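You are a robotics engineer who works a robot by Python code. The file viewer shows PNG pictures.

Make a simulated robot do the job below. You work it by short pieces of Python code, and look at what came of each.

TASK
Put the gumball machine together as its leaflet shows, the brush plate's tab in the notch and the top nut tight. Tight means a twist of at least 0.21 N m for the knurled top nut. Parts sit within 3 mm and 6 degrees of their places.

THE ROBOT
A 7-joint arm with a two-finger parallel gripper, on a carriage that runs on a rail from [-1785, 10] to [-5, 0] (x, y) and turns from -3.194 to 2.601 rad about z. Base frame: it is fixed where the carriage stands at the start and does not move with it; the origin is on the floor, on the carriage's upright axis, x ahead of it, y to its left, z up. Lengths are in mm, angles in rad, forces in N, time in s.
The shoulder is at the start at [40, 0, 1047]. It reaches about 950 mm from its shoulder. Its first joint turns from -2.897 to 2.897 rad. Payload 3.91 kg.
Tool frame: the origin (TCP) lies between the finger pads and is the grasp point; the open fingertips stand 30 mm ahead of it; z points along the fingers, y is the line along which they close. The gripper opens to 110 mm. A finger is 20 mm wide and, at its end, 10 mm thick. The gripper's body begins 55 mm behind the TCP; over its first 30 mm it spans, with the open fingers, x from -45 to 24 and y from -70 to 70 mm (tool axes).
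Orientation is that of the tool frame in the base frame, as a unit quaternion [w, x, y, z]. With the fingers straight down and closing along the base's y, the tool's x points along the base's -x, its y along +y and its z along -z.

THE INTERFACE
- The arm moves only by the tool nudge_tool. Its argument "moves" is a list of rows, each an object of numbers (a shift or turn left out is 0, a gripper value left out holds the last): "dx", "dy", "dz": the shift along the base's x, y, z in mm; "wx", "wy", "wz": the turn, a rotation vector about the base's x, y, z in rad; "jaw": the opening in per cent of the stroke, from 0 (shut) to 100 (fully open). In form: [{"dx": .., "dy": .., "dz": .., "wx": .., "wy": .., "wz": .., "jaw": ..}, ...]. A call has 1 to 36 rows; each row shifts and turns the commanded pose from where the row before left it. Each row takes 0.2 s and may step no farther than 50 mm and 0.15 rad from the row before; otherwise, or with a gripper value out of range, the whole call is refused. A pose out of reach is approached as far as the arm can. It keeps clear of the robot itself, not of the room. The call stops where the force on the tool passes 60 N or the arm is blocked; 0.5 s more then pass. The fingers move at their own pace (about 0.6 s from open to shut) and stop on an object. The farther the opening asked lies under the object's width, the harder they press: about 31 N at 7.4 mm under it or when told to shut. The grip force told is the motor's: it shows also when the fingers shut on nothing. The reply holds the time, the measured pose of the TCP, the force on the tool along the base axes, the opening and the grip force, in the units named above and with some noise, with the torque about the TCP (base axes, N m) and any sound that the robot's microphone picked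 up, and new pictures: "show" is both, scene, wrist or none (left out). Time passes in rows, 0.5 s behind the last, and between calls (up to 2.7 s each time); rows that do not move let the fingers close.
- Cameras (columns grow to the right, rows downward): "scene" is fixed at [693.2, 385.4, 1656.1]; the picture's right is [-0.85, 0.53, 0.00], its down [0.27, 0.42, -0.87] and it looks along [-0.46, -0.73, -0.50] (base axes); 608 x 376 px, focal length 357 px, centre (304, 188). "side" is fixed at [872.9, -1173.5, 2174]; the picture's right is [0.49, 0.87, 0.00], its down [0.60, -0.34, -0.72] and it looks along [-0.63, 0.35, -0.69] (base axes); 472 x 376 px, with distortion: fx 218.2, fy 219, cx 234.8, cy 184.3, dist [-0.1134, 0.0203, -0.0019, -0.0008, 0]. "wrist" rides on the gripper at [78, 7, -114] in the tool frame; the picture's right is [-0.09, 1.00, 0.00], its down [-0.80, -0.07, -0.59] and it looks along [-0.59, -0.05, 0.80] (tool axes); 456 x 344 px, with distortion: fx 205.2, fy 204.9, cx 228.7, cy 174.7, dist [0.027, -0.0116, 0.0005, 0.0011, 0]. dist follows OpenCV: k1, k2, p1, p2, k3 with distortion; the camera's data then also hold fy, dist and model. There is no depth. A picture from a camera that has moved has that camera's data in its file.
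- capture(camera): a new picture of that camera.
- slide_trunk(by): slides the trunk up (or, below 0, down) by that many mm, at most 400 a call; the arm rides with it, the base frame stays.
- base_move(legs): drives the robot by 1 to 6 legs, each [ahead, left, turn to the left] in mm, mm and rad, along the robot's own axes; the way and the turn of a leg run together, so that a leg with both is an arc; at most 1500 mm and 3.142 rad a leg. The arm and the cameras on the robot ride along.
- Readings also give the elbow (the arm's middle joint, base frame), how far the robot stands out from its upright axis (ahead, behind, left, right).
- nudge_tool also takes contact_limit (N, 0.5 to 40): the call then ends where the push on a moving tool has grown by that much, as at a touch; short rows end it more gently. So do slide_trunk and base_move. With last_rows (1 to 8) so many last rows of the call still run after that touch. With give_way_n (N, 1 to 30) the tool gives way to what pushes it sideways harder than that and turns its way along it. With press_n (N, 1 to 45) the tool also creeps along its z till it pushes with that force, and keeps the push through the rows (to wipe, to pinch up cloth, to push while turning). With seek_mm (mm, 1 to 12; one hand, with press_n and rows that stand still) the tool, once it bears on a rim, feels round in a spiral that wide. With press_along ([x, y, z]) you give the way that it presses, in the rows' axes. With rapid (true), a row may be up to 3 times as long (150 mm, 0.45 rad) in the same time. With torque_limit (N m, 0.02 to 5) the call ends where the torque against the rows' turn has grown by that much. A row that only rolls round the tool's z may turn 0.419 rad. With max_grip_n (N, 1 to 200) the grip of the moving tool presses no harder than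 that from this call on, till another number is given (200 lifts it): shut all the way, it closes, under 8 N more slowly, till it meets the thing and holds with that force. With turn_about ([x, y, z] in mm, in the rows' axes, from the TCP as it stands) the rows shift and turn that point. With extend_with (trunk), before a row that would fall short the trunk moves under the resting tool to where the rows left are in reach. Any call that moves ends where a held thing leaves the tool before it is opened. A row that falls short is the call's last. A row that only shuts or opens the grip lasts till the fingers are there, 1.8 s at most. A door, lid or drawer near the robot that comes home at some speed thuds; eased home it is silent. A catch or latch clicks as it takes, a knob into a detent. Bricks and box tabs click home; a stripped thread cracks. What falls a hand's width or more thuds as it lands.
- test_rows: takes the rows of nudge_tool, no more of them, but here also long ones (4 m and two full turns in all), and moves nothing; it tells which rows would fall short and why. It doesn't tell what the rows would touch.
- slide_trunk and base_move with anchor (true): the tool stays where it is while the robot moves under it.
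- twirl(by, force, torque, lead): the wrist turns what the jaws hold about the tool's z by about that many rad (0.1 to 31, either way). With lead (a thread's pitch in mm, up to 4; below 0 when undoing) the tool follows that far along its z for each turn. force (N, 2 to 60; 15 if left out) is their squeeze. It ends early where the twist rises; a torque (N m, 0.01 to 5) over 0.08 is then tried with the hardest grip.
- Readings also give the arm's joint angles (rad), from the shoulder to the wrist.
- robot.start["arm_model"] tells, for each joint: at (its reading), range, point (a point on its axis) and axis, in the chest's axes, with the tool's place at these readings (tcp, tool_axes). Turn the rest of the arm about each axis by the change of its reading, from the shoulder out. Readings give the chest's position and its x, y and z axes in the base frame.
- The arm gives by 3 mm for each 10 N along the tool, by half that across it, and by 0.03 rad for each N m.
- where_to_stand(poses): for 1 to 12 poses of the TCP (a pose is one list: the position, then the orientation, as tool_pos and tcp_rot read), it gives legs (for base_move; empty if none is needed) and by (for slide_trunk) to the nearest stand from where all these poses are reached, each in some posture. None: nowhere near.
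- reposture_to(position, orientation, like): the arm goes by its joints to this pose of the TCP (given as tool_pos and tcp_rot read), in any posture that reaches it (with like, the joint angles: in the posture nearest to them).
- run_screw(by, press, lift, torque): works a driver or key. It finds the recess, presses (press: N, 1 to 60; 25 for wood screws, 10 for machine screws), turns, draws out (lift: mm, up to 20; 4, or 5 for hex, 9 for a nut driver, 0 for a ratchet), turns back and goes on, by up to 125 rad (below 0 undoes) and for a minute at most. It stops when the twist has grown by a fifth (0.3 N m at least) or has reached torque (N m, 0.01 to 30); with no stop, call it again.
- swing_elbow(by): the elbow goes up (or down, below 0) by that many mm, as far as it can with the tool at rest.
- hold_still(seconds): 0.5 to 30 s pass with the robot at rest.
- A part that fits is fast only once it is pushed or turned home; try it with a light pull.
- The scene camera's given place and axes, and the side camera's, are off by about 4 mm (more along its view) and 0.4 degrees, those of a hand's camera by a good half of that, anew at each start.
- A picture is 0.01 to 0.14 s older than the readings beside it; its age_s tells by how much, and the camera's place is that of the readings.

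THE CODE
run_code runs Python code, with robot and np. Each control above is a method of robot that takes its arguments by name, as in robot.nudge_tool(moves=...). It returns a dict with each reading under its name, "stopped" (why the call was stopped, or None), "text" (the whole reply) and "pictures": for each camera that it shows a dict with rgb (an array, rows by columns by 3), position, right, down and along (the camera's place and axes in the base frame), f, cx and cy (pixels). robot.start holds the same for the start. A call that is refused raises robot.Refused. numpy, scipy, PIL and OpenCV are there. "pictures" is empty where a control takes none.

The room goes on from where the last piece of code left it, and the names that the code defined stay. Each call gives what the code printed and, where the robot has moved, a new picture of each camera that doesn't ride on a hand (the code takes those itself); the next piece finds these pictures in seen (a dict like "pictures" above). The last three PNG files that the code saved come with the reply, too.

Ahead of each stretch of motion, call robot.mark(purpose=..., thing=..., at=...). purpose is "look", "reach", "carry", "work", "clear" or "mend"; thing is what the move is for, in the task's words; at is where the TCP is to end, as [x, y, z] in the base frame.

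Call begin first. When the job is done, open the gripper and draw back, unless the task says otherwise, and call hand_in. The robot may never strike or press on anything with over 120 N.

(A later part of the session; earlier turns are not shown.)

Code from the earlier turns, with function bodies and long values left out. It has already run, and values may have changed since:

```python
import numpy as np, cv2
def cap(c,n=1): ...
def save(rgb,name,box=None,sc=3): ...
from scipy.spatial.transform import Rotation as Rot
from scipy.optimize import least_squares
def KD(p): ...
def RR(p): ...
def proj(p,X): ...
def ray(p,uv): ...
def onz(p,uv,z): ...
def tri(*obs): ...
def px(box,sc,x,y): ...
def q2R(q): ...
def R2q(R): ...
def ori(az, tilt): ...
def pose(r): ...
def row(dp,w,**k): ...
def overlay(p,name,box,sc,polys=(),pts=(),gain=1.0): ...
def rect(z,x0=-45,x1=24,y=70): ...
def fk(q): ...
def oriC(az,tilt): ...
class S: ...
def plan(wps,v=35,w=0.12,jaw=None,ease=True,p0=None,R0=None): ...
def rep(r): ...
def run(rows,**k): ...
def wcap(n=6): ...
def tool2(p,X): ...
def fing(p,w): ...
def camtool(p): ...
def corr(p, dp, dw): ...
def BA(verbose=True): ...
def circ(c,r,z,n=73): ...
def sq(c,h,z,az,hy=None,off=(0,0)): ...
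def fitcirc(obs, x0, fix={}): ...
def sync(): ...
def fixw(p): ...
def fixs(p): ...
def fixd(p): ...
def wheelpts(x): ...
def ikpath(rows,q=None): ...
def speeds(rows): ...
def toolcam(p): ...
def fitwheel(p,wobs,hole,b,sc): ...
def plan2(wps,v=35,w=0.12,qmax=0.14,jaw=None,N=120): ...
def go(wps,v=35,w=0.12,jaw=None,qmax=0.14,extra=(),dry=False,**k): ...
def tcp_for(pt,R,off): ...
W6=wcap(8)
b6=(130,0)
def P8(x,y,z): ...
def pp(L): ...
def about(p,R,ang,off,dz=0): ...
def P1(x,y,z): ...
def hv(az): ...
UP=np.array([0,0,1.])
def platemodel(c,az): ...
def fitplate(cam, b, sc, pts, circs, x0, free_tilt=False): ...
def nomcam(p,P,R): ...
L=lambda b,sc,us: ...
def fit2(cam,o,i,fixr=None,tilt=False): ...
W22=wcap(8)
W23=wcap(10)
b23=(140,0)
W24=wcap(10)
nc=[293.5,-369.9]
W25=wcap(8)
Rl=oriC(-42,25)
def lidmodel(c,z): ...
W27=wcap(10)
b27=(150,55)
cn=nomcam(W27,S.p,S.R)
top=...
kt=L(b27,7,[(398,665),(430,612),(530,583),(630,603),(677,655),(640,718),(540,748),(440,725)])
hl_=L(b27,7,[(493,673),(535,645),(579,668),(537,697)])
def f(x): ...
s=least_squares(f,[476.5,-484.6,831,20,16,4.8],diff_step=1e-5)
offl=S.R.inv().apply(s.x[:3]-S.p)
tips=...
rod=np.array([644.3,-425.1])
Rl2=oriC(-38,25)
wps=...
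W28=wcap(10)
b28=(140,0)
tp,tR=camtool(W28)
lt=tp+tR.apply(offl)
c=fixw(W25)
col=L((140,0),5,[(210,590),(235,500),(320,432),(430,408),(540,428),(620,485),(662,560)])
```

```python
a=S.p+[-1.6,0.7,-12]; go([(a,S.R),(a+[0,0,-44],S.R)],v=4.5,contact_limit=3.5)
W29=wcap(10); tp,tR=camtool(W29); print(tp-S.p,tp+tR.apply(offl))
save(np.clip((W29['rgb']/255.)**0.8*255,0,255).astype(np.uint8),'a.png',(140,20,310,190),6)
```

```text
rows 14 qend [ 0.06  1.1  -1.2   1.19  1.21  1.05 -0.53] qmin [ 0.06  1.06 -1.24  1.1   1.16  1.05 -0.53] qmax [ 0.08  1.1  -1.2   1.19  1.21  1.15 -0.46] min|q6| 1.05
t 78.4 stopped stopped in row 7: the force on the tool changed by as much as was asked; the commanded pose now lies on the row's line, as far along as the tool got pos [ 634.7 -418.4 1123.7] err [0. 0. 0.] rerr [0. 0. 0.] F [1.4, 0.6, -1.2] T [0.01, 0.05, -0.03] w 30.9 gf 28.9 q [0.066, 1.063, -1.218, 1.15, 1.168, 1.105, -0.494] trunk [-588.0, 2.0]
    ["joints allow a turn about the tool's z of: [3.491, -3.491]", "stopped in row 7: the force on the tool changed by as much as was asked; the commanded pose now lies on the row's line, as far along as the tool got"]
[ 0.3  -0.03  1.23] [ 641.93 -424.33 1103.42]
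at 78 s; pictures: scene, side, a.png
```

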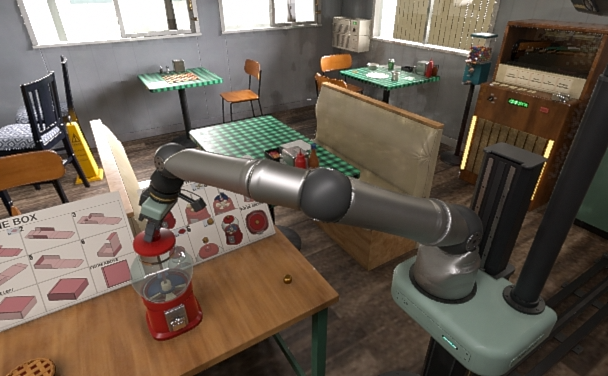

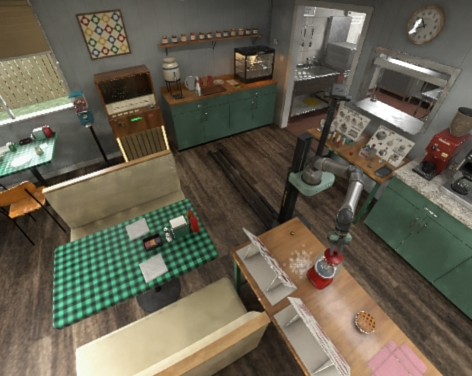

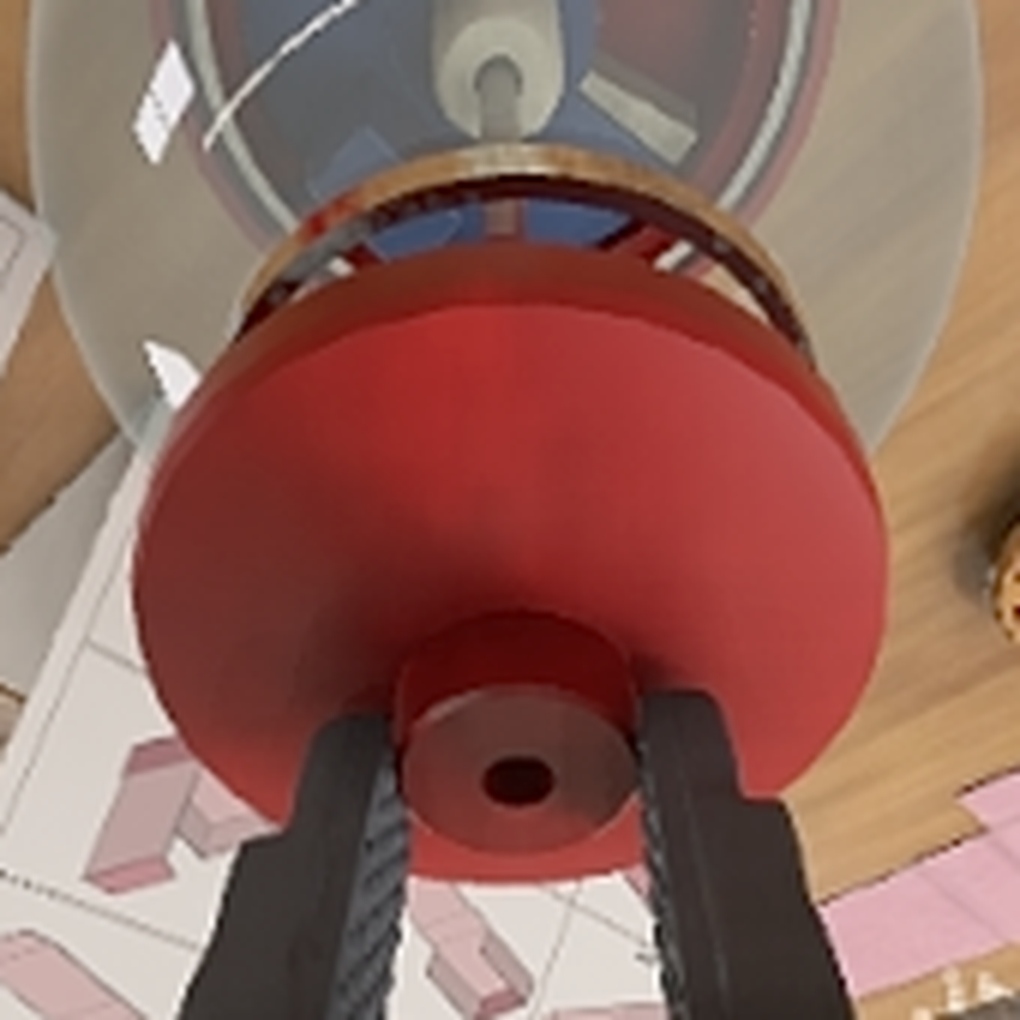

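```python
def fitlid(cam,top,kt,hl_,x0):
    def f(x):
        R=Rot.from_rotvec(x[3:6]*[1,1,0]);r=[]
        for us,rad,dz in ((top,50.3,21.3),(kt,15.5,0),(hl_,4.8,0)):
            c=proj(cam,x[:3]+R.apply(circ([0,0],rad,-dz,2881)));r+=[np.min(np.linalg.norm(c-u,axis=1)) for u in us]
        return np.array(r)
    s=least_squares(f,np.r_[x0,0.01,0.01,0],diff_step=1e-5,x_scale=[1,1,1,.02,.02,1]);w=s.x[3:6]*[1,1,0]
    print(s.x[:3],'tilt about side axis',np.degrees(w@hv(52)),'about fwd',np.degrees(w@hv(-38)),np.sqrt(np.mean(s.fun**2)));return s.x[:3],Rot.from_rotvec(w)
b29=(140,20)
top=L(b29,6,[(134,575),(160,480),(250,380),(380,318),(510,303),(650,325),(790,400),(870,490),(889,580),(850,725),(780,802),(620,877),(520,884),(420,876),(270,828),(170,715)])
kt=L(b29,6,[(402,775),(425,720),(520,685),(600,705),(637,765),(610,825),(520,856),(440,835)])
hh=L(b29,6,[(482,781),(518,756),(554,779),(519,805)])
c=fixw(W29);lp,lR=fitlid(c,top,kt,hh,[642,-424,1103])
top8=L(b28,6,[(129,700),(160,605),(250,510),(380,455),(510,441),(650,462),(790,535),(870,615),(893,700),(850,835),(760,912),(620,968),(520,975),(420,970),(270,920),(170,830)])
kt8=L(b28,6,[(402,900),(430,852),(520,825),(600,843),(638,893),(610,945),(520,968),(440,952)])
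hh8=L(b28,6,[(483,906),(520,884),(558,903),(521,927)])
fitlid(fixw(W28),top8,kt8,hh8,[644,-425,1123])
hub=onz(c,px(b29,6,497,77),936.5);print('hub',hub)
col=L(b29,6,[(255,335),(330,255),(420,207),(510,197),(600,208),(700,252),(790,340)])
print('collar',fitcirc([(c,col)],[644,-425,1045,41.7],{2:1045.5,3:41.9}))
for dz in (20,23,25): print(lp+lR.apply([0,0,-dz]))
SC10=cap('scene',8); save(SC10['rgb'],'b.png',(125,215,195,275),14)
```

```text
[ 640.94 -423.69 1103.27] tilt about side axis -6.937800353833174 about fwd 0.20009100805606128 0.5786396252235066
[ 644.22 -425.62 1123.24] tilt about side axis -0.6898171793523238 about fwd 0.869577113622372 0.5369860225510413
hub [ 643.03 -423.95  936.5 ]
collar (array([ 643.44, -423.66, 1045.5 ,   41.9 ]), np.float64(0.759835170732169))
[ 642.89 -425.13 1083.42]
[ 643.18 -425.34 1080.44]
[ 643.37 -425.48 1078.46]
at 78 s; pictures: b.png
```

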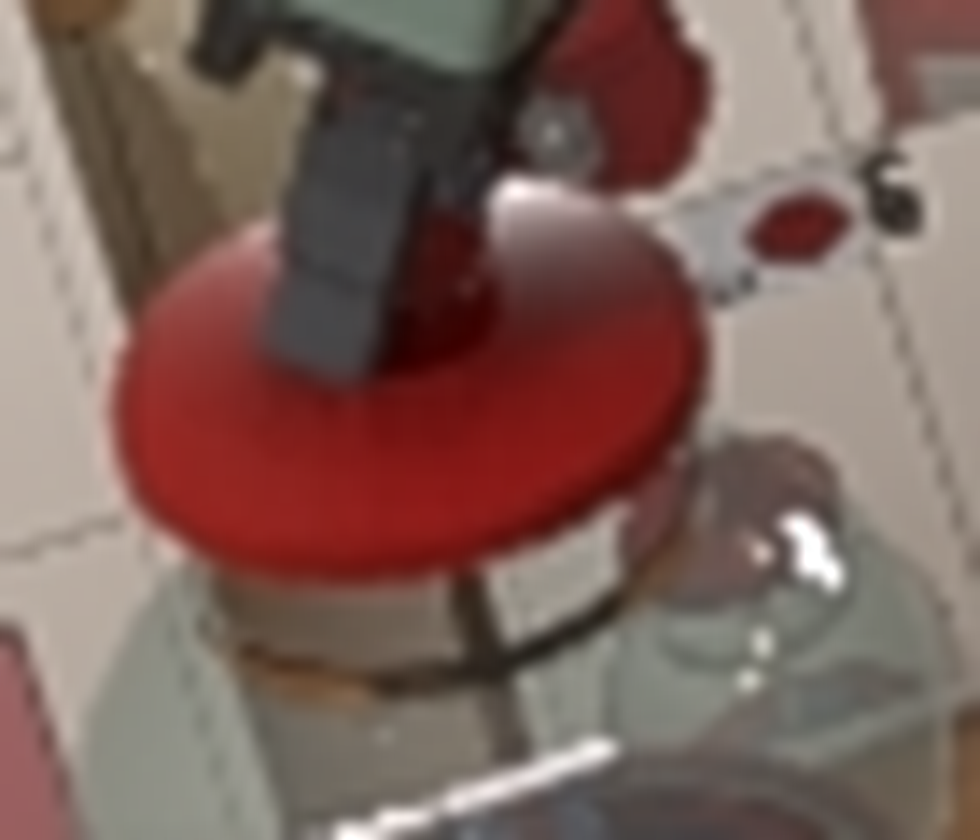

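```python
tp,tR=camtool(W29)
mouth=lp+lR.apply([0,0,-23]); offm=tR.inv().apply(mouth-tp); offl=tR.inv().apply(lp-tp)
S.p,S.R=tp,tR
Rn=lR.inv()*tR
m1=np.array([643.6,-425.5,mouth[2]-1.5])
wps=[(tcp_for(m1,Rn,offm),Rn),(tcp_for(m1+[0,0,-34],Rn,offm),Rn)]
go(wps,v=4,w=0.04,contact_limit=4)
W30=wcap(10); tp,tR=camtool(W30); print(tp-S.p,tp+tR.apply(offl))
save(np.clip((W30['rgb']/255.)**0.8*255,0,255).astype(np.uint8),'a.png',(140,20,310,190),6)
SC11=cap('scene',8); save(SC11['rgb'],'b.png',(125,215,195,275),14)
```

```text
rows 13 qend [ 0.14  1.14 -1.19  1.01  1.13  1.22 -0.42] qmin [ 0.07  1.06 -1.22  0.95  1.11  1.1  -0.49] qmax [ 0.16  1.14 -1.19  1.15  1.17  1.28 -0.38] min|q6| 1.1
t 81.2 stopped None pos [ 640.5 -420.4 1092. ] err [0.69 1.42 1.61] rerr [-0.14 -0.21  0.03] F [-1.1, 0.3, 0.9] T [0.0, -0.12, 0.03] w 30.9 gf 28.4 q [0.145, 1.134, -1.176, 1.011, 1.119, 1.203, -0.412] trunk [-588.0, 2.0]
    ["joints allow a turn about the tool's z of: [3.316, -3.316]"]
[ 0.6  -0.15  2.31] [ 644.3  -425.78 1070.3 ]
at 81 s; pictures: scene, side, a.png, b.png
```

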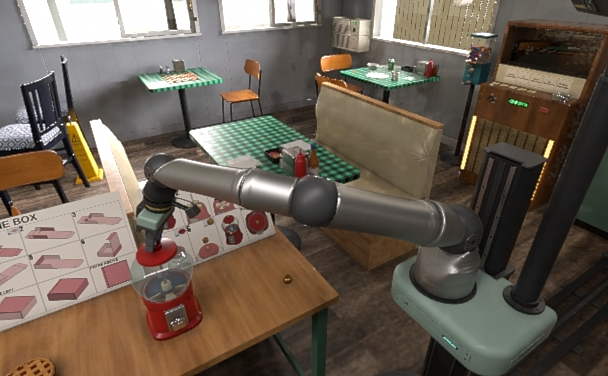

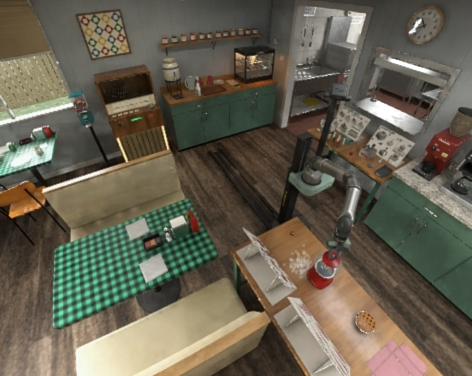

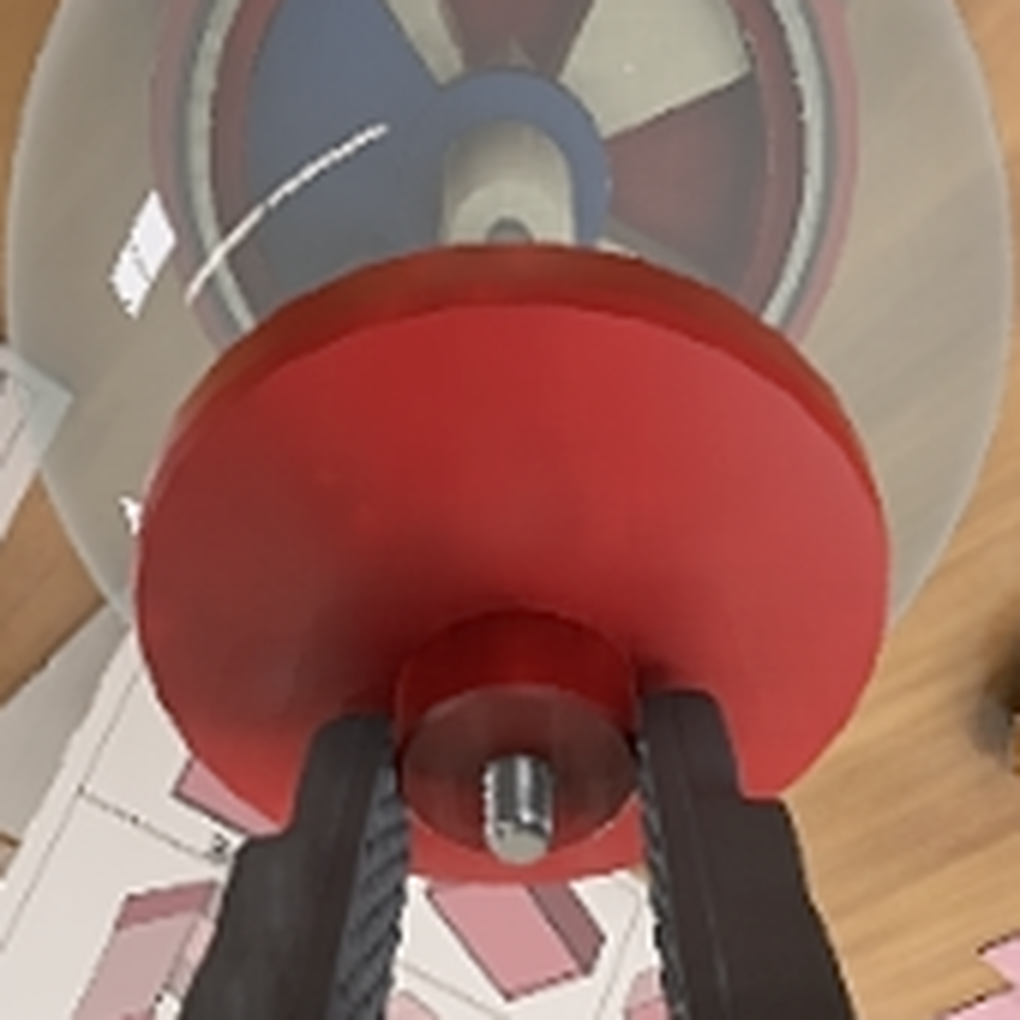

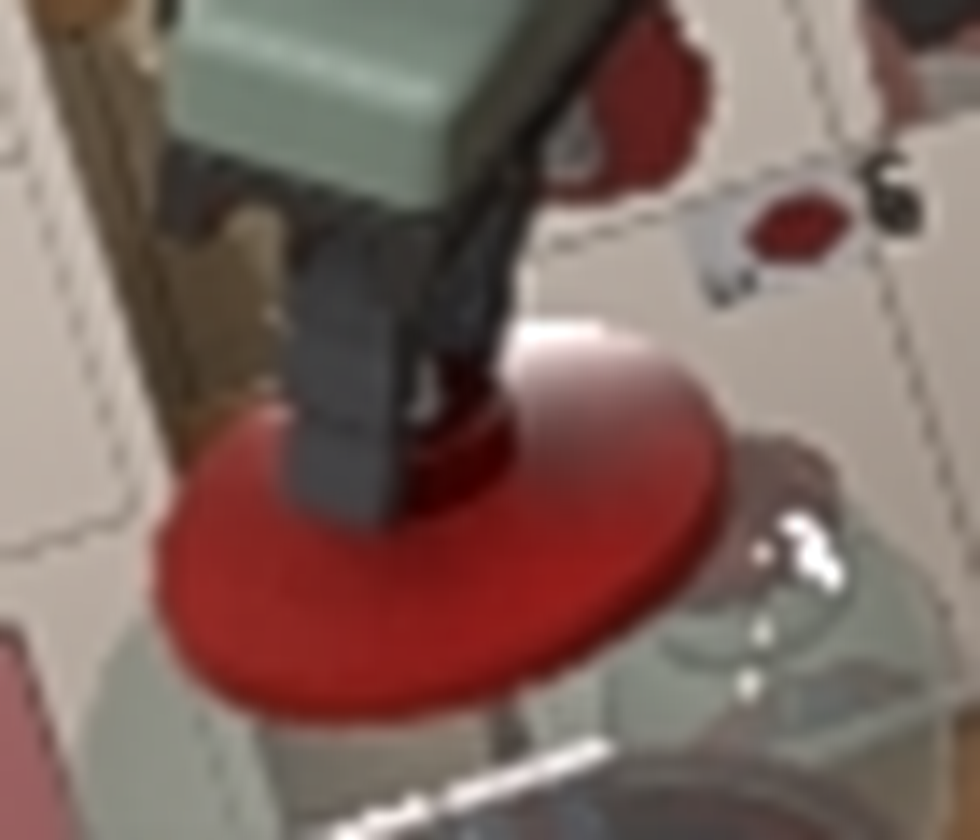

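```python
S.p=0.5*camtool(W30)[0]+0.5*W30['tp']-[0,0,0.5]
zt=S.R.apply([0,0,1])
robot.mark(purpose='clear',thing='lid',at=(S.p-32*zt).tolist())
run([dict(jaw=48)]+plan2([(S.p-32*zt,S.R)],14)[0])
W31=wcap(12); print(camtool(W31)[0]-S.p)
save(np.clip((W31['rgb']/255.)**0.8*255,0,255).astype(np.uint8),'a.png',(160,25,295,165),8)
save(W31['rgb'],'c.png',(208,115,244,155),24)
SC12=cap('scene',10); save(SC12['rgb'],'b.png',(125,225,205,315),11)
```

```text
t 82.8 stopped None pos [ 632.4 -415.5 1121.3] err [-0.29 -0.48 -0.98] rerr [0.07 0.08 0.03] F [0.5, 0.3, -0.4] T [0.02, -0.01, 0.01] w 52.3 gf 0.1 q [0.126, 1.098, -1.215, 1.023, 1.108, 1.253, -0.415] trunk [-588.0, 2.0]
    ["joints allow a turn about the tool's z of: [3.491, -3.142]"]
[-0.73 -1.85 -1.39]
at 83 s; pictures: scene, side, a.png, c.png, b.png
```

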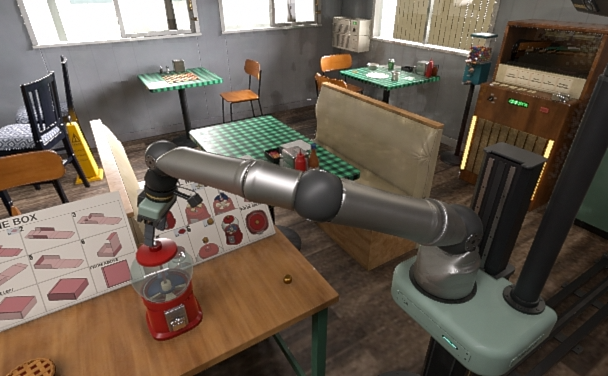

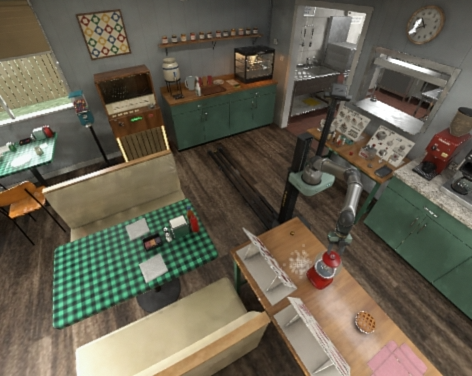

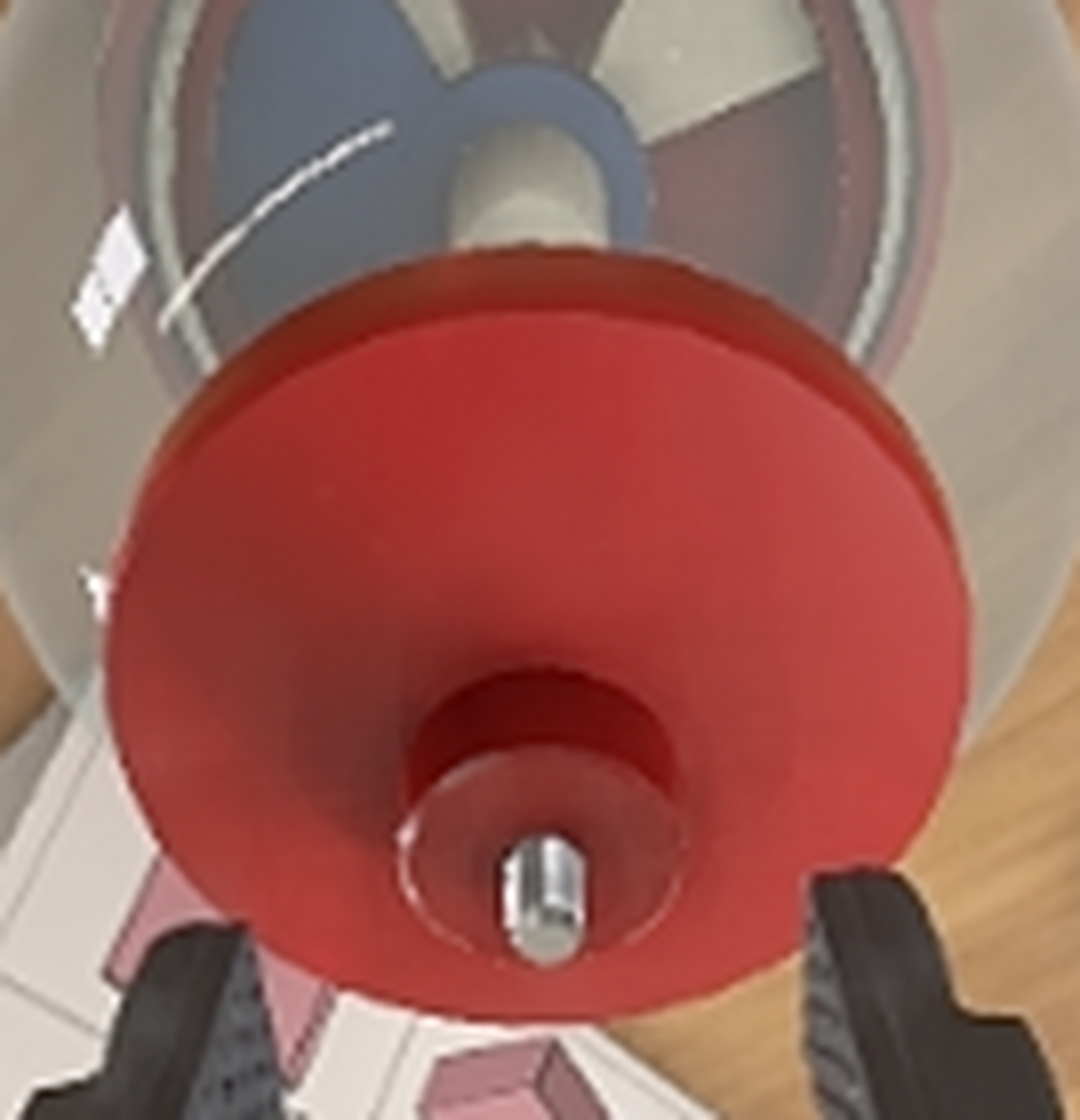

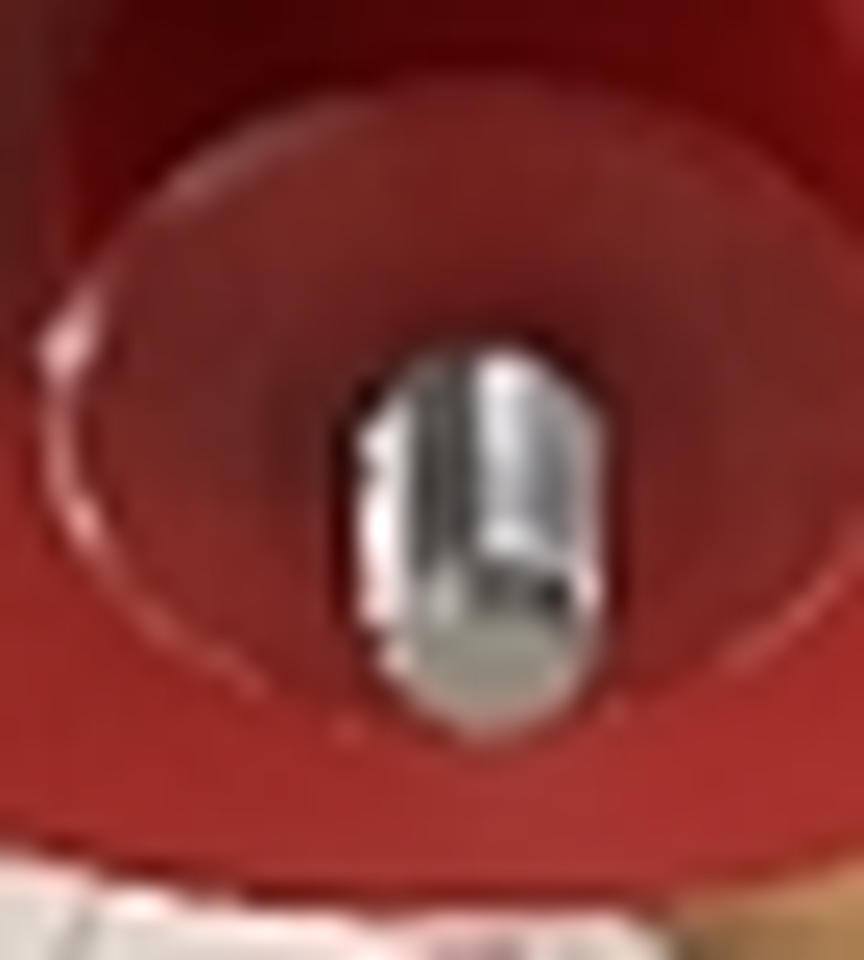

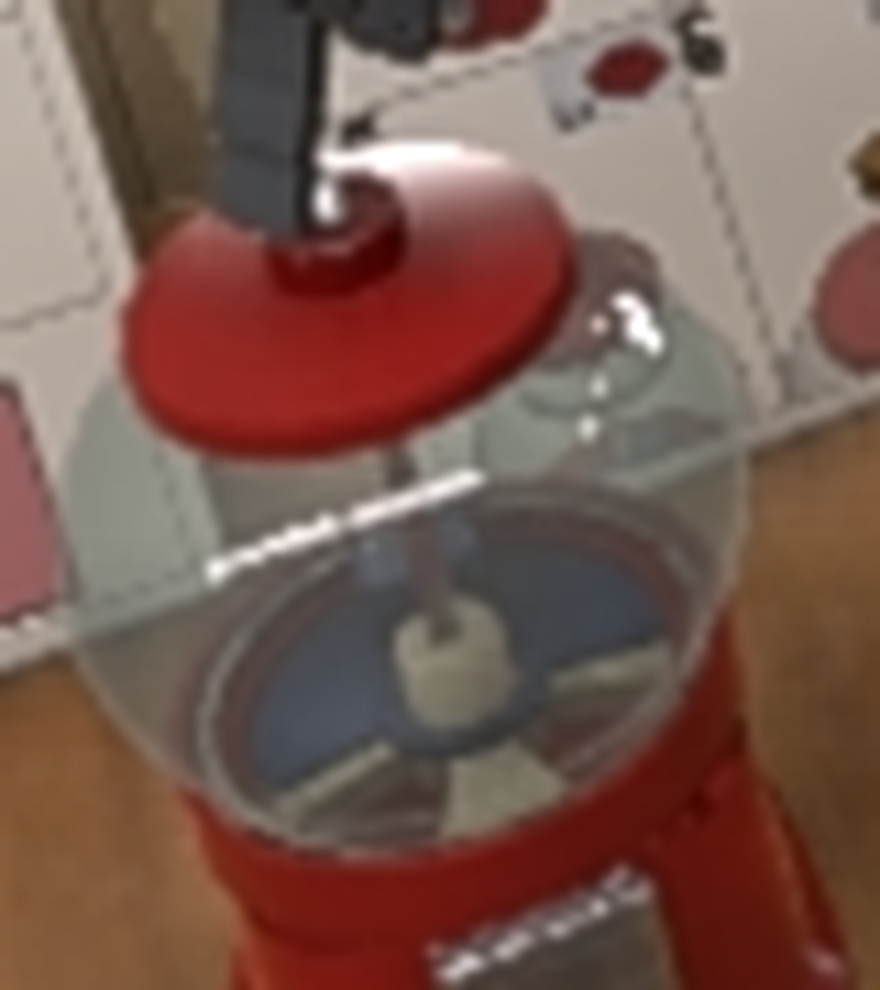

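```python
b31=(160,25);c=fixw(W31)
def fitlid2(cam,top,kt,x0,tilt=True):
    def f(x):
        R=Rot.from_rotvec(x[3:6]*[1,1,0]*tilt);r=[]
        for us,rad,dz in ((top,50.3,21.3),(kt,15.5,0)):
            cc=proj(cam,x[:3]+R.apply(circ([0,0],rad,-dz,2881)));r+=[np.min(np.linalg.norm(cc-u,axis=1)) for u in us]
        return np.array(r)
    s=least_squares(f,np.r_[x0,0.01,0.01,0],diff_step=1e-5,x_scale=[1,1,1,.02,.02,1]);w=s.x[3:6]*[1,1,0]*tilt
    print(s.x[:3],'tilt',np.degrees(w),np.sqrt(np.mean(s.fun**2)));return s.x[:3]
top=L(b31,8,[(105,660),(135,530),(230,415),(380,335),(530,310),(690,335),(840,415),(940,525),(974,650),(955,775),(900,865),(790,960),(660,1012),(540,1025),(400,1010),(270,955),(160,850)])
kt=L(b31,8,[(400,860),(430,790),(540,746),(640,778),(688,850),(655,925),(560,972),(450,935)])
fitlid2(c,top,kt,[644,-425,1070]);lk=fitlid2(c,top,kt,[644,-425,1070],False)
tipuv=px((208,115),24,492,668)
print([onz(c,tipuv,lk[2]+h) for h in (8,9,10,11)], 'base',onz(c,px((208,115),24,480,440),lk[2]))
Rn0=oriC(2,14)
mid=np.array([400,-258,1010.])
robot.mark(purpose='reach',thing='top nut',at=[291,-369,835])
go([(np.array([560,-368,1125.]),oriC(-26,17)),(np.array([470,-305,1085.]),oriC(-10,15)),(mid,Rn0)],v=35,jaw=None)
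```

```text
[ 644.5  -426.34 1069.1 ] tilt [-0.08 -0.73  0.  ] 0.5266194516595563
[ 644.48 -426.14 1069.51] tilt [0. 0. 0.] 0.5580965482810478
[array([ 647.25, -428.24, 1077.51]), array([ 646.49, -427.56, 1078.51]), array([ 645.73, -426.89, 1079.51]), array([ 644.96, -426.21, 1080.51])] base [ 644.3  -425.87 1069.51]
rows 11 qend [-0.2   0.67 -1.11  2.18  1.18  0.84 -1.71] qmin [-0.24  0.67 -1.23  1.02  1.06  0.84 -1.71] qmax [ 0.13  1.1  -1.11  2.18  1.18  1.25 -0.41] min|q6| 0.84
t 85.4 stopped None pos [ 399.7 -254.9 1007.7] err [-0.3  3.1 -2.3] rerr [0.09 0.11 0.09] F [-0.1, -0.1, -0.1] T [0.01, -0.01, 0.0] w 52.3 gf 0.1 q [-0.206, 0.66, -1.103, 2.183, 1.173, 0.831, -1.707] trunk [-588.0, 2.0]
    ["joints allow a turn about the tool's z of: [4.712, -3.316]"]
at 85 s; pictures: scene, side
```

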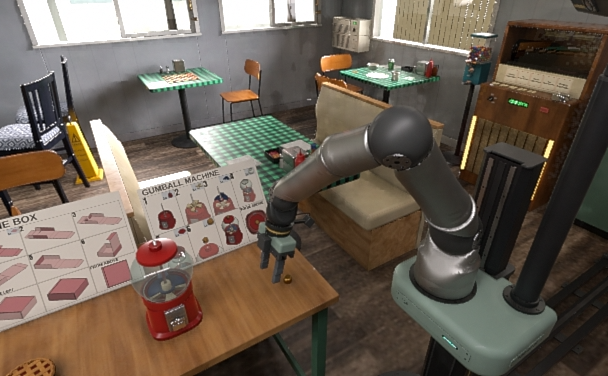

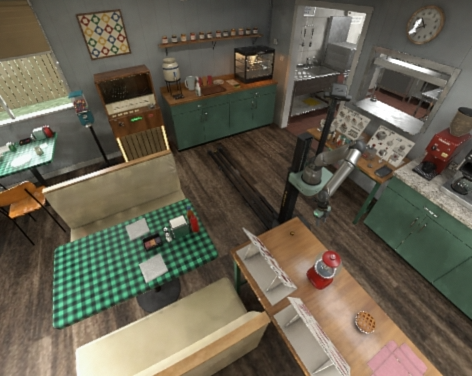

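```python
r=robot.base_move(legs=[[0,0,-0.345]]); S.p,S.R=pose(r); rep(r); print(r['robot x, y, heading'],r['chest position'])
W32=wcap(6); tp,tR=camtool(W32); print(tp-S.p)
S.p=0.5*(S.p+tp)
def nutmodel(c,z): return [circ(c,14,z),circ(c,14,z+16),circ(c,11,z+19.5)]
overlay(fixw(W32),'a.png',(170,10,290,110),8,nutmodel(nc,801))
```

```text
t 87.0 stopped None pos [ 288.8 -376.4 1007.9] err [0. 0. 0.] rerr [0. 0. 0.] F [0.5, 0.3, -0.3] T [-0.01, 0.04, -0.01] w 52.3 gf 0.1 q [-0.206, 0.66, -1.105, 2.182, 1.169, 0.833, -1.703] trunk [-588.0, 2.0]
[1.0, -0.2, -0.345] [-0.0, -0.3, 1143.0]
[ 0.63 -2.27  0.92]
at 87 s; pictures: scene, side, a.png
```

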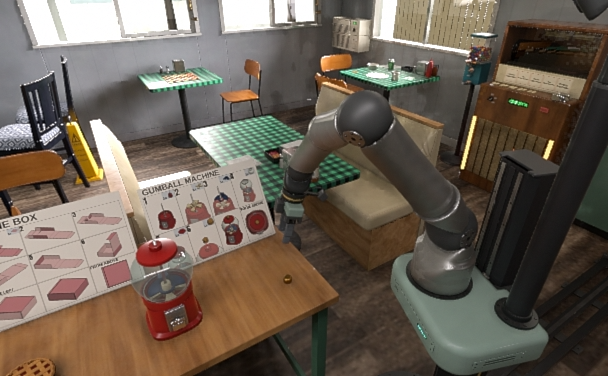

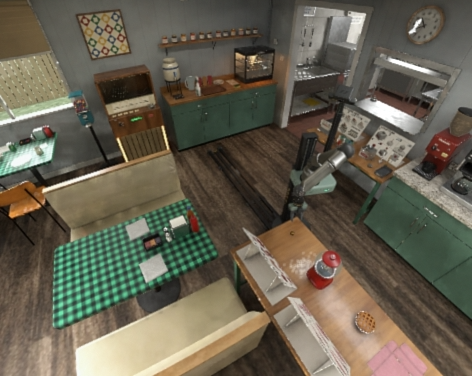

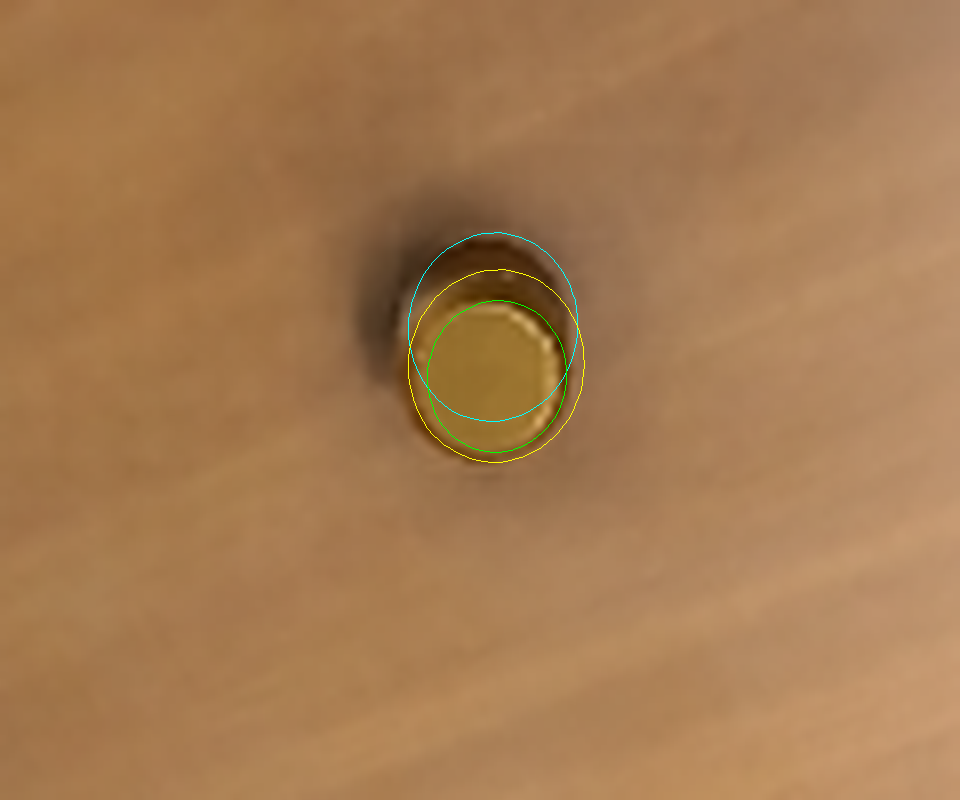

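```python
azn=-17.8;Rn=oriC(azn,14);zn=Rn.apply([0,0,1]);hn=hv(azn)
nc=np.array([293.2,-370.5])
Tn=np.array([*nc,806.0])+1.2*hn-30*zn;print(Tn)
go([(Tn+[0,0,22],Rn)],v=30,jaw=42)
W33=wcap(12); print(camtool(W33)[0]-S.p)
overlay(fixw(W33),'a.png',(195,85,260,150),15,nutmodel(nc,801))
save(W33['rgb'],'b.png',(195,85,260,150),15)
```

```text
[ 287.43 -368.65  835.11]
rows 7 qend [ 0.01  0.95 -0.78  2.19  1.69  0.73 -2.13] qmin [-0.21  0.66 -1.1   2.18  1.17  0.73 -2.13] qmax [ 0.01  0.95 -0.78  2.21  1.69  0.83 -1.7 ] min|q6| 0.73
t 88.8 stopped None pos [ 286.1 -367.2  858.5] err [-1.33  1.45  1.39] rerr [ 0.03  0.16 -0.16] F [-0.6, -0.4, 0.1] T [0.01, -0.02, -0.01] w 46.6 gf 0.0 q [0.021, 0.939, -0.77, 2.197, 1.684, 0.717, -2.131] trunk [-588.0, 2.0]
    ["joints allow a turn about the tool's z of: [5.061, -0.873]"]
[-0.42  1.23  1.41]
at 89 s; pictures: scene, side, a.png, b.png
```

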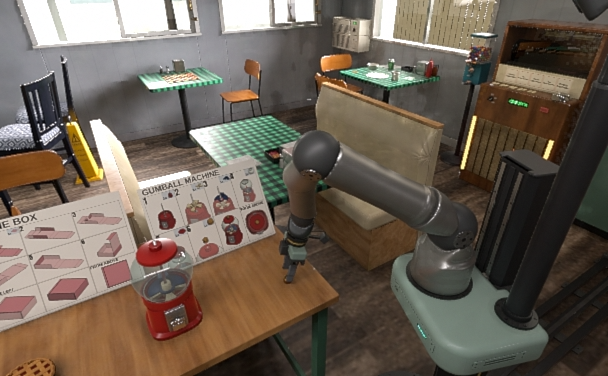

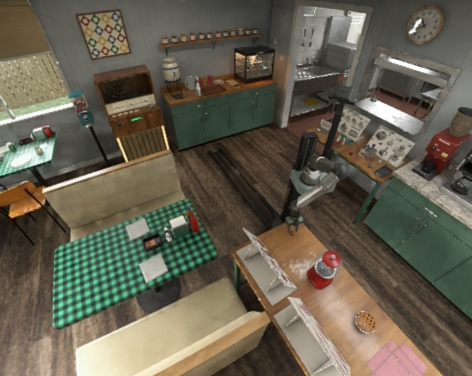

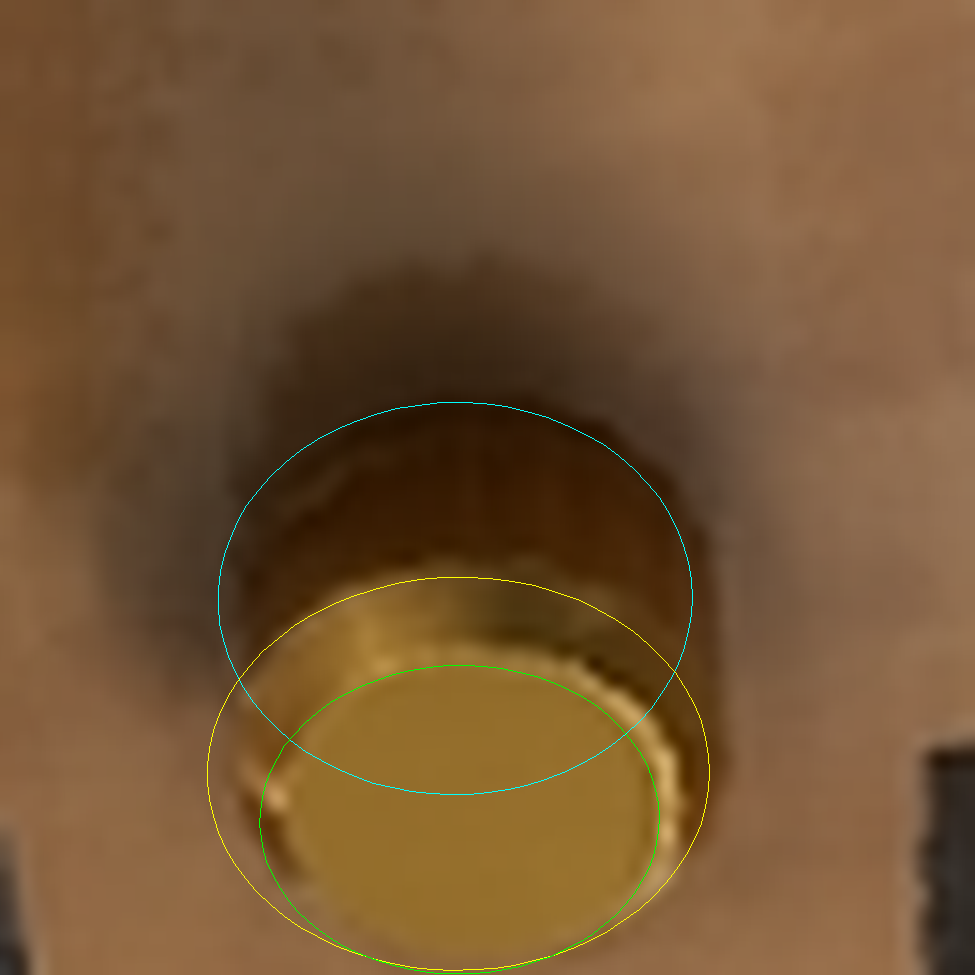

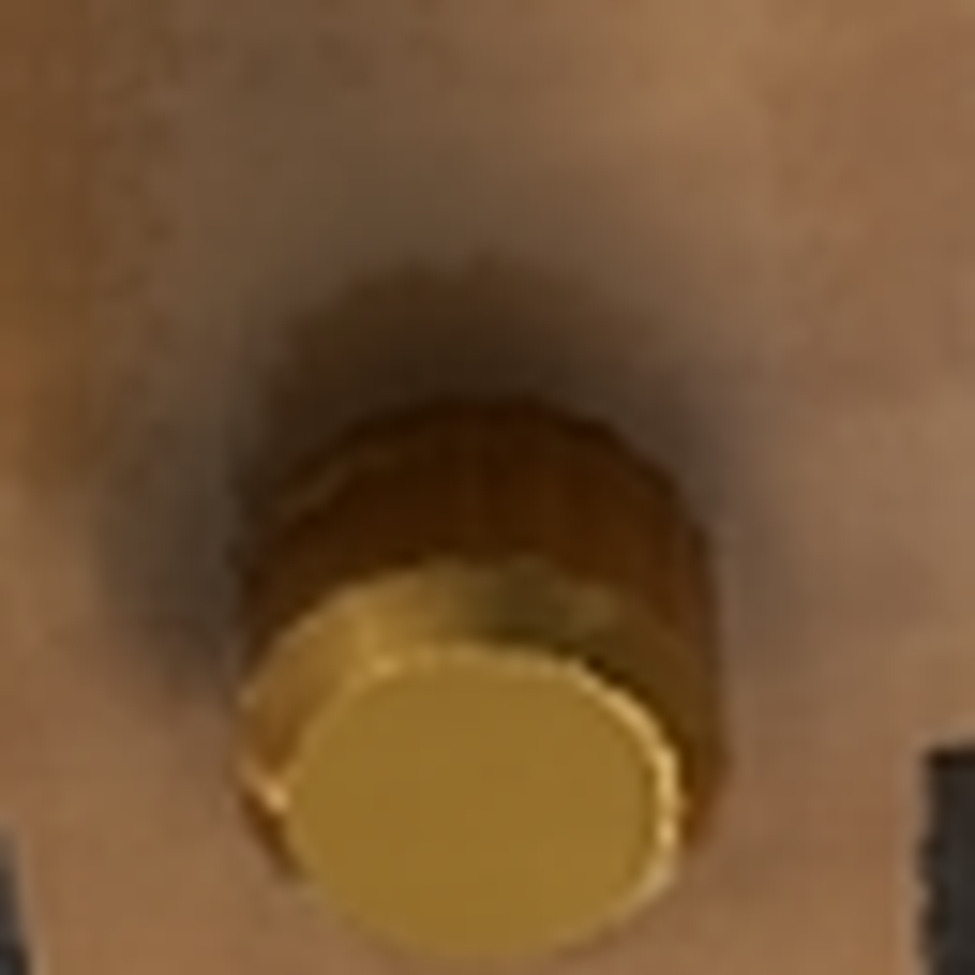

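```python
rows=plan2([(S.p+0.3*Rn.apply([0,1,0])+[0,0,-23.0],Rn)],8,jaw=34)[0]+[dict(dz=0),dict(jaw=0)]
run(rows,max_grip_n=7)
run([dict(jaw=0)],max_grip_n=200)
W34=wcap(12); print(camtool(W34)[0]-S.p)
save(W34['rgb'],'b.png',(195,115,260,175),16)
```

```text
t 90.8 stopped None pos [ 287.  -366.2  834.1] err [-0.52  2.16 -0.01] rerr [ 0.03  0.16 -0.16] F [-0.1, -0.4, 0.5] T [-0.02, -0.01, -0.03] w 27.1 gf 5.4 q [0.031, 1.002, -0.745, 2.178, 1.761, 0.73, -2.18] trunk [-588.0, 2.0]
    ['mean force: [0.15, 0.25, 0.02]', "joints allow a turn about the tool's z of: [6.283, -0.873]"]
t 91.5 stopped None pos [ 287.  -366.2  834.1] err [-0.52  2.16 -0.01] rerr [ 0.03  0.16 -0.16] F [-0.1, -0.4, -0.3] T [-0.01, 0.01, 0.02] w 26.7 gf 30.1 q [0.031, 1.002, -0.744, 2.178, 1.761, 0.73, -2.18] trunk [-588.0, 2.0]
    ['mean force: [-0.14, -0.34, 0.17]', "joints allow a turn about the tool's z of: [6.283, -0.873]"]
[-0.18  0.69  0.63]
at 92 s; pictures: scene, side, b.png
```

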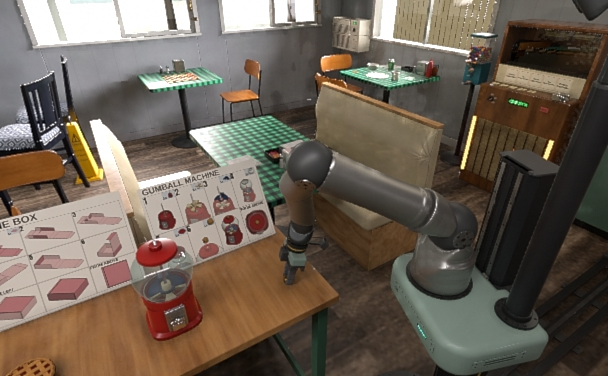

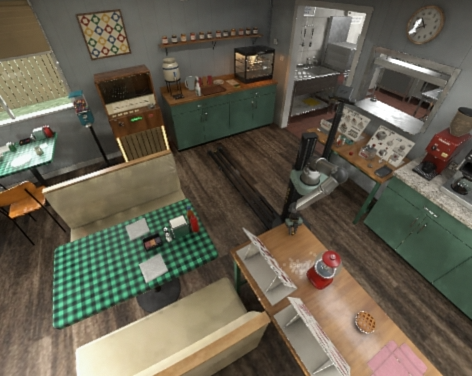

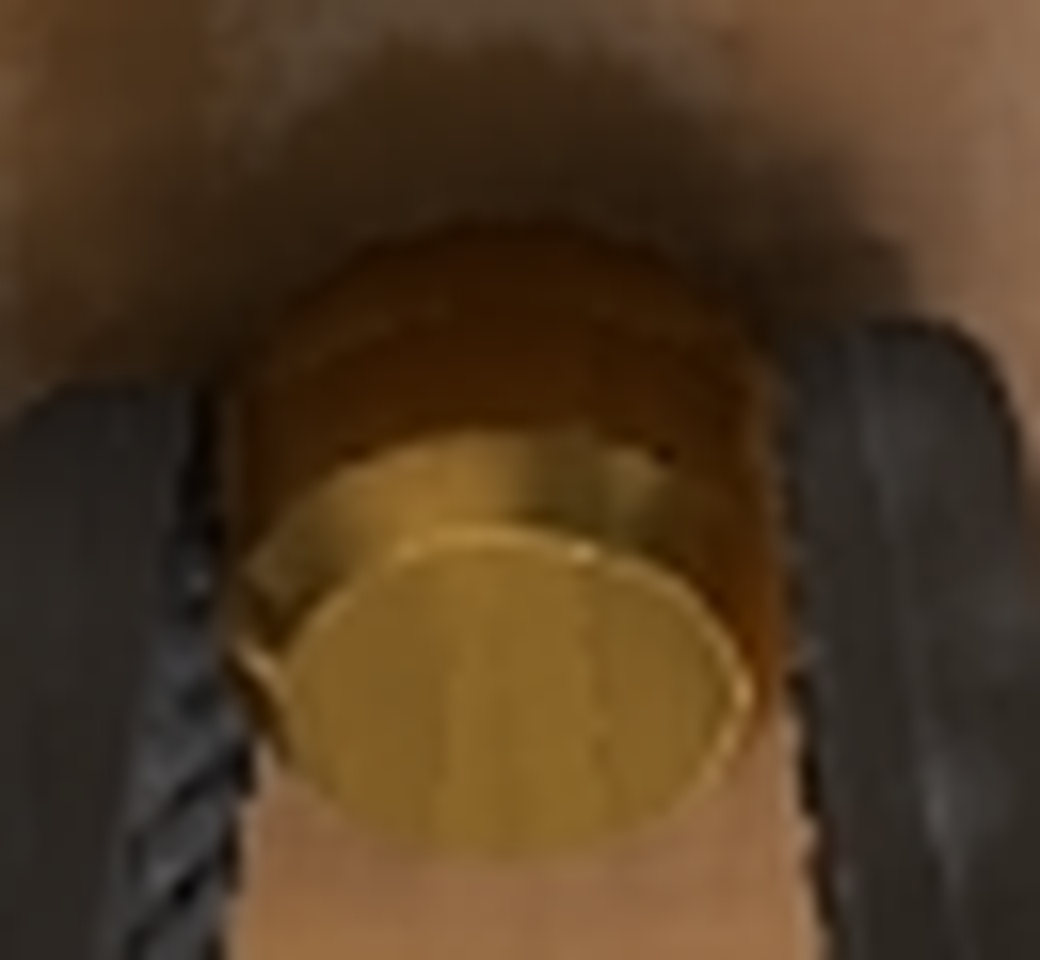

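```python
b34=(195,115);b33=(195,85)
cA=nomcam(W34,S.p,S.R); cB=nomcam(W33,S.p-0.3*Rn.apply([0,1,0])+[0,0,23.0],S.R)
tA=L(b34,16,[(275,705),(310,605),(400,543),(510,523),(620,548),(715,612),(756,695),(715,785),(620,845),(510,864),(400,845),(315,785)])
sA=L(b34,16,[(238,570),(320,480),(420,438),(520,424),(620,440),(690,472)])
bA=L(b34,16,[(300,305),(400,243),(515,220),(630,243),(720,300)])
tB=L(b33,15,[(277,805),(310,715),(390,660),(480,645),(580,665),(650,715),(685,800),(660,890),(580,950),(480,967),(380,945),(305,885)])
sB=L(b33,15,[(250,690),(320,610),(400,572),(490,560),(590,580)])
bB=L(b33,15,[(300,465),(390,408),(480,395),(580,412),(660,465)])
def f(x):
    r=[]
    for cam,sets,dy in ((cA,(tA,sA,bA),0),(cB,(tB,sB,bB),x[7])):
        cxy=x[:2]+dy*Rn.apply([0,1,0])[:2]
        for us,rad,z in zip(sets,(x[3],x[4],x[4]),(x[2]+x[5],x[2]+x[6],x[2])):
            cc=proj(cam,circ(cxy,rad,z,2881));r+=[np.min(np.linalg.norm(cc-u,axis=1)) for u in us]
    return np.r_[r,(x[2]-800.2)*0.3,(x[4]-13.6)*2]
s=least_squares(f,[293,-370,800.5,11.3,13.6,19,15,0.1],diff_step=1e-5);print(s.x,np.sqrt(np.mean(s.fun**2)))
xn=s.x; offn=S.R.inv().apply(xn[:3]-S.p);print(offn)
rod=np.array([644.4,-425.7])
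Ra=oriC(28,14)
wps=[(tcp_for([300,-372,900],Rn,offn),Rn),(tcp_for([440,-392,1075],oriC(5,14),offn),oriC(5,14)),(tcp_for([560,-412,1102],oriC(22,14),offn),oriC(22,14)),(tcp_for([*rod,1100],Ra,offn),Ra)]
go(wps,v=35,dry=True)
# the stroke
rows=[row(tcp_for([*rod,1100],Ra,offn)-S.p,(Ra*S.R.inv()).as_rotvec()),row([0,0,-20],[0,0,0])]
pp_=tcp_for([*rod,1080],Ra,offn);Rr=Ra
for az in range(18,-120,-10):
    R2=oriC(az,14);p2=tcp_for([*rod,1080],R2,offn);rows.append(row(p2-pp_,(R2*Rr.inv()).as_rotvec()));pp_,Rr=p2,R2
print(robot.test_rows(moves=rows)['text'])
```

```text
[ 293.75 -370.6   799.29   11.36   13.66   19.04   14.84    0.14] 0.20266408347401887
[ 2.01 -0.23 35.38]
rows 20 qend [ 0.12  1.13 -0.85  0.52  0.99  1.59 -1.33] qmin [-0.29  0.65 -1.11  0.52  0.91  0.73 -2.18] qmax [ 0.12  1.13 -0.74  2.21  1.76  1.59 -1.33] min|q6| 0.73
NOT RUN every row is in reach
every row is in reach
at 92 s; pictures: scene, side
```

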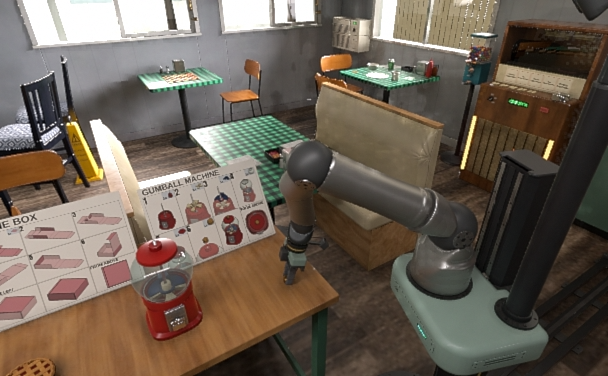

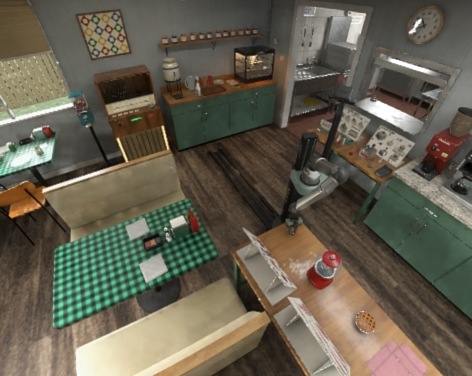

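```python
robot.mark(purpose='carry',thing='top nut',at=tcp_for([*rod,1080],Ra,offn).tolist())
go(wps,v=33,qmax=0.13)
W35=wcap(12); tp,tR=camtool(W35); print(tp-S.p,tp+tR.apply(offn))
save(np.clip((W35['rgb']/255.)**0.8*255,0,255).astype(np.uint8),'a.png',(160,35,295,175),8)
save(W35['rgb'],'c.png',(195,100,260,175),14)
SC13=cap('scene',12); save(SC13['rgb'],'b.png',(130,215,180,265),20)
```

```text
rows 21 qend [ 0.12  1.13 -0.85  0.52  0.99  1.59 -1.33] qmin [-0.29  0.65 -1.11  0.52  0.91  0.73 -2.18] qmax [ 0.12  1.13 -0.74  2.21  1.76  1.59 -1.33] min|q6| 0.73
t 96.2 stopped None pos [ 637.8 -427.3 1135.5] err [-0.66  1.3   0.68] rerr [0.27 0.1  0.02] F [0.1, -0.2, -0.3] T [-0.01, 0.0, 0.0] w 26.7 gf 29.8 q [0.126, 1.121, -0.81, 0.541, 0.953, 1.573, -1.333] trunk [-588.0, 2.0]
    ["joints allow a turn about the tool's z of: [4.363, -1.745]"]
[ 0.27  0.49 -0.51] [ 644.64 -425.01 1099.5 ]
at 96 s; pictures: scene, side, a.png, c.png, b.png
```

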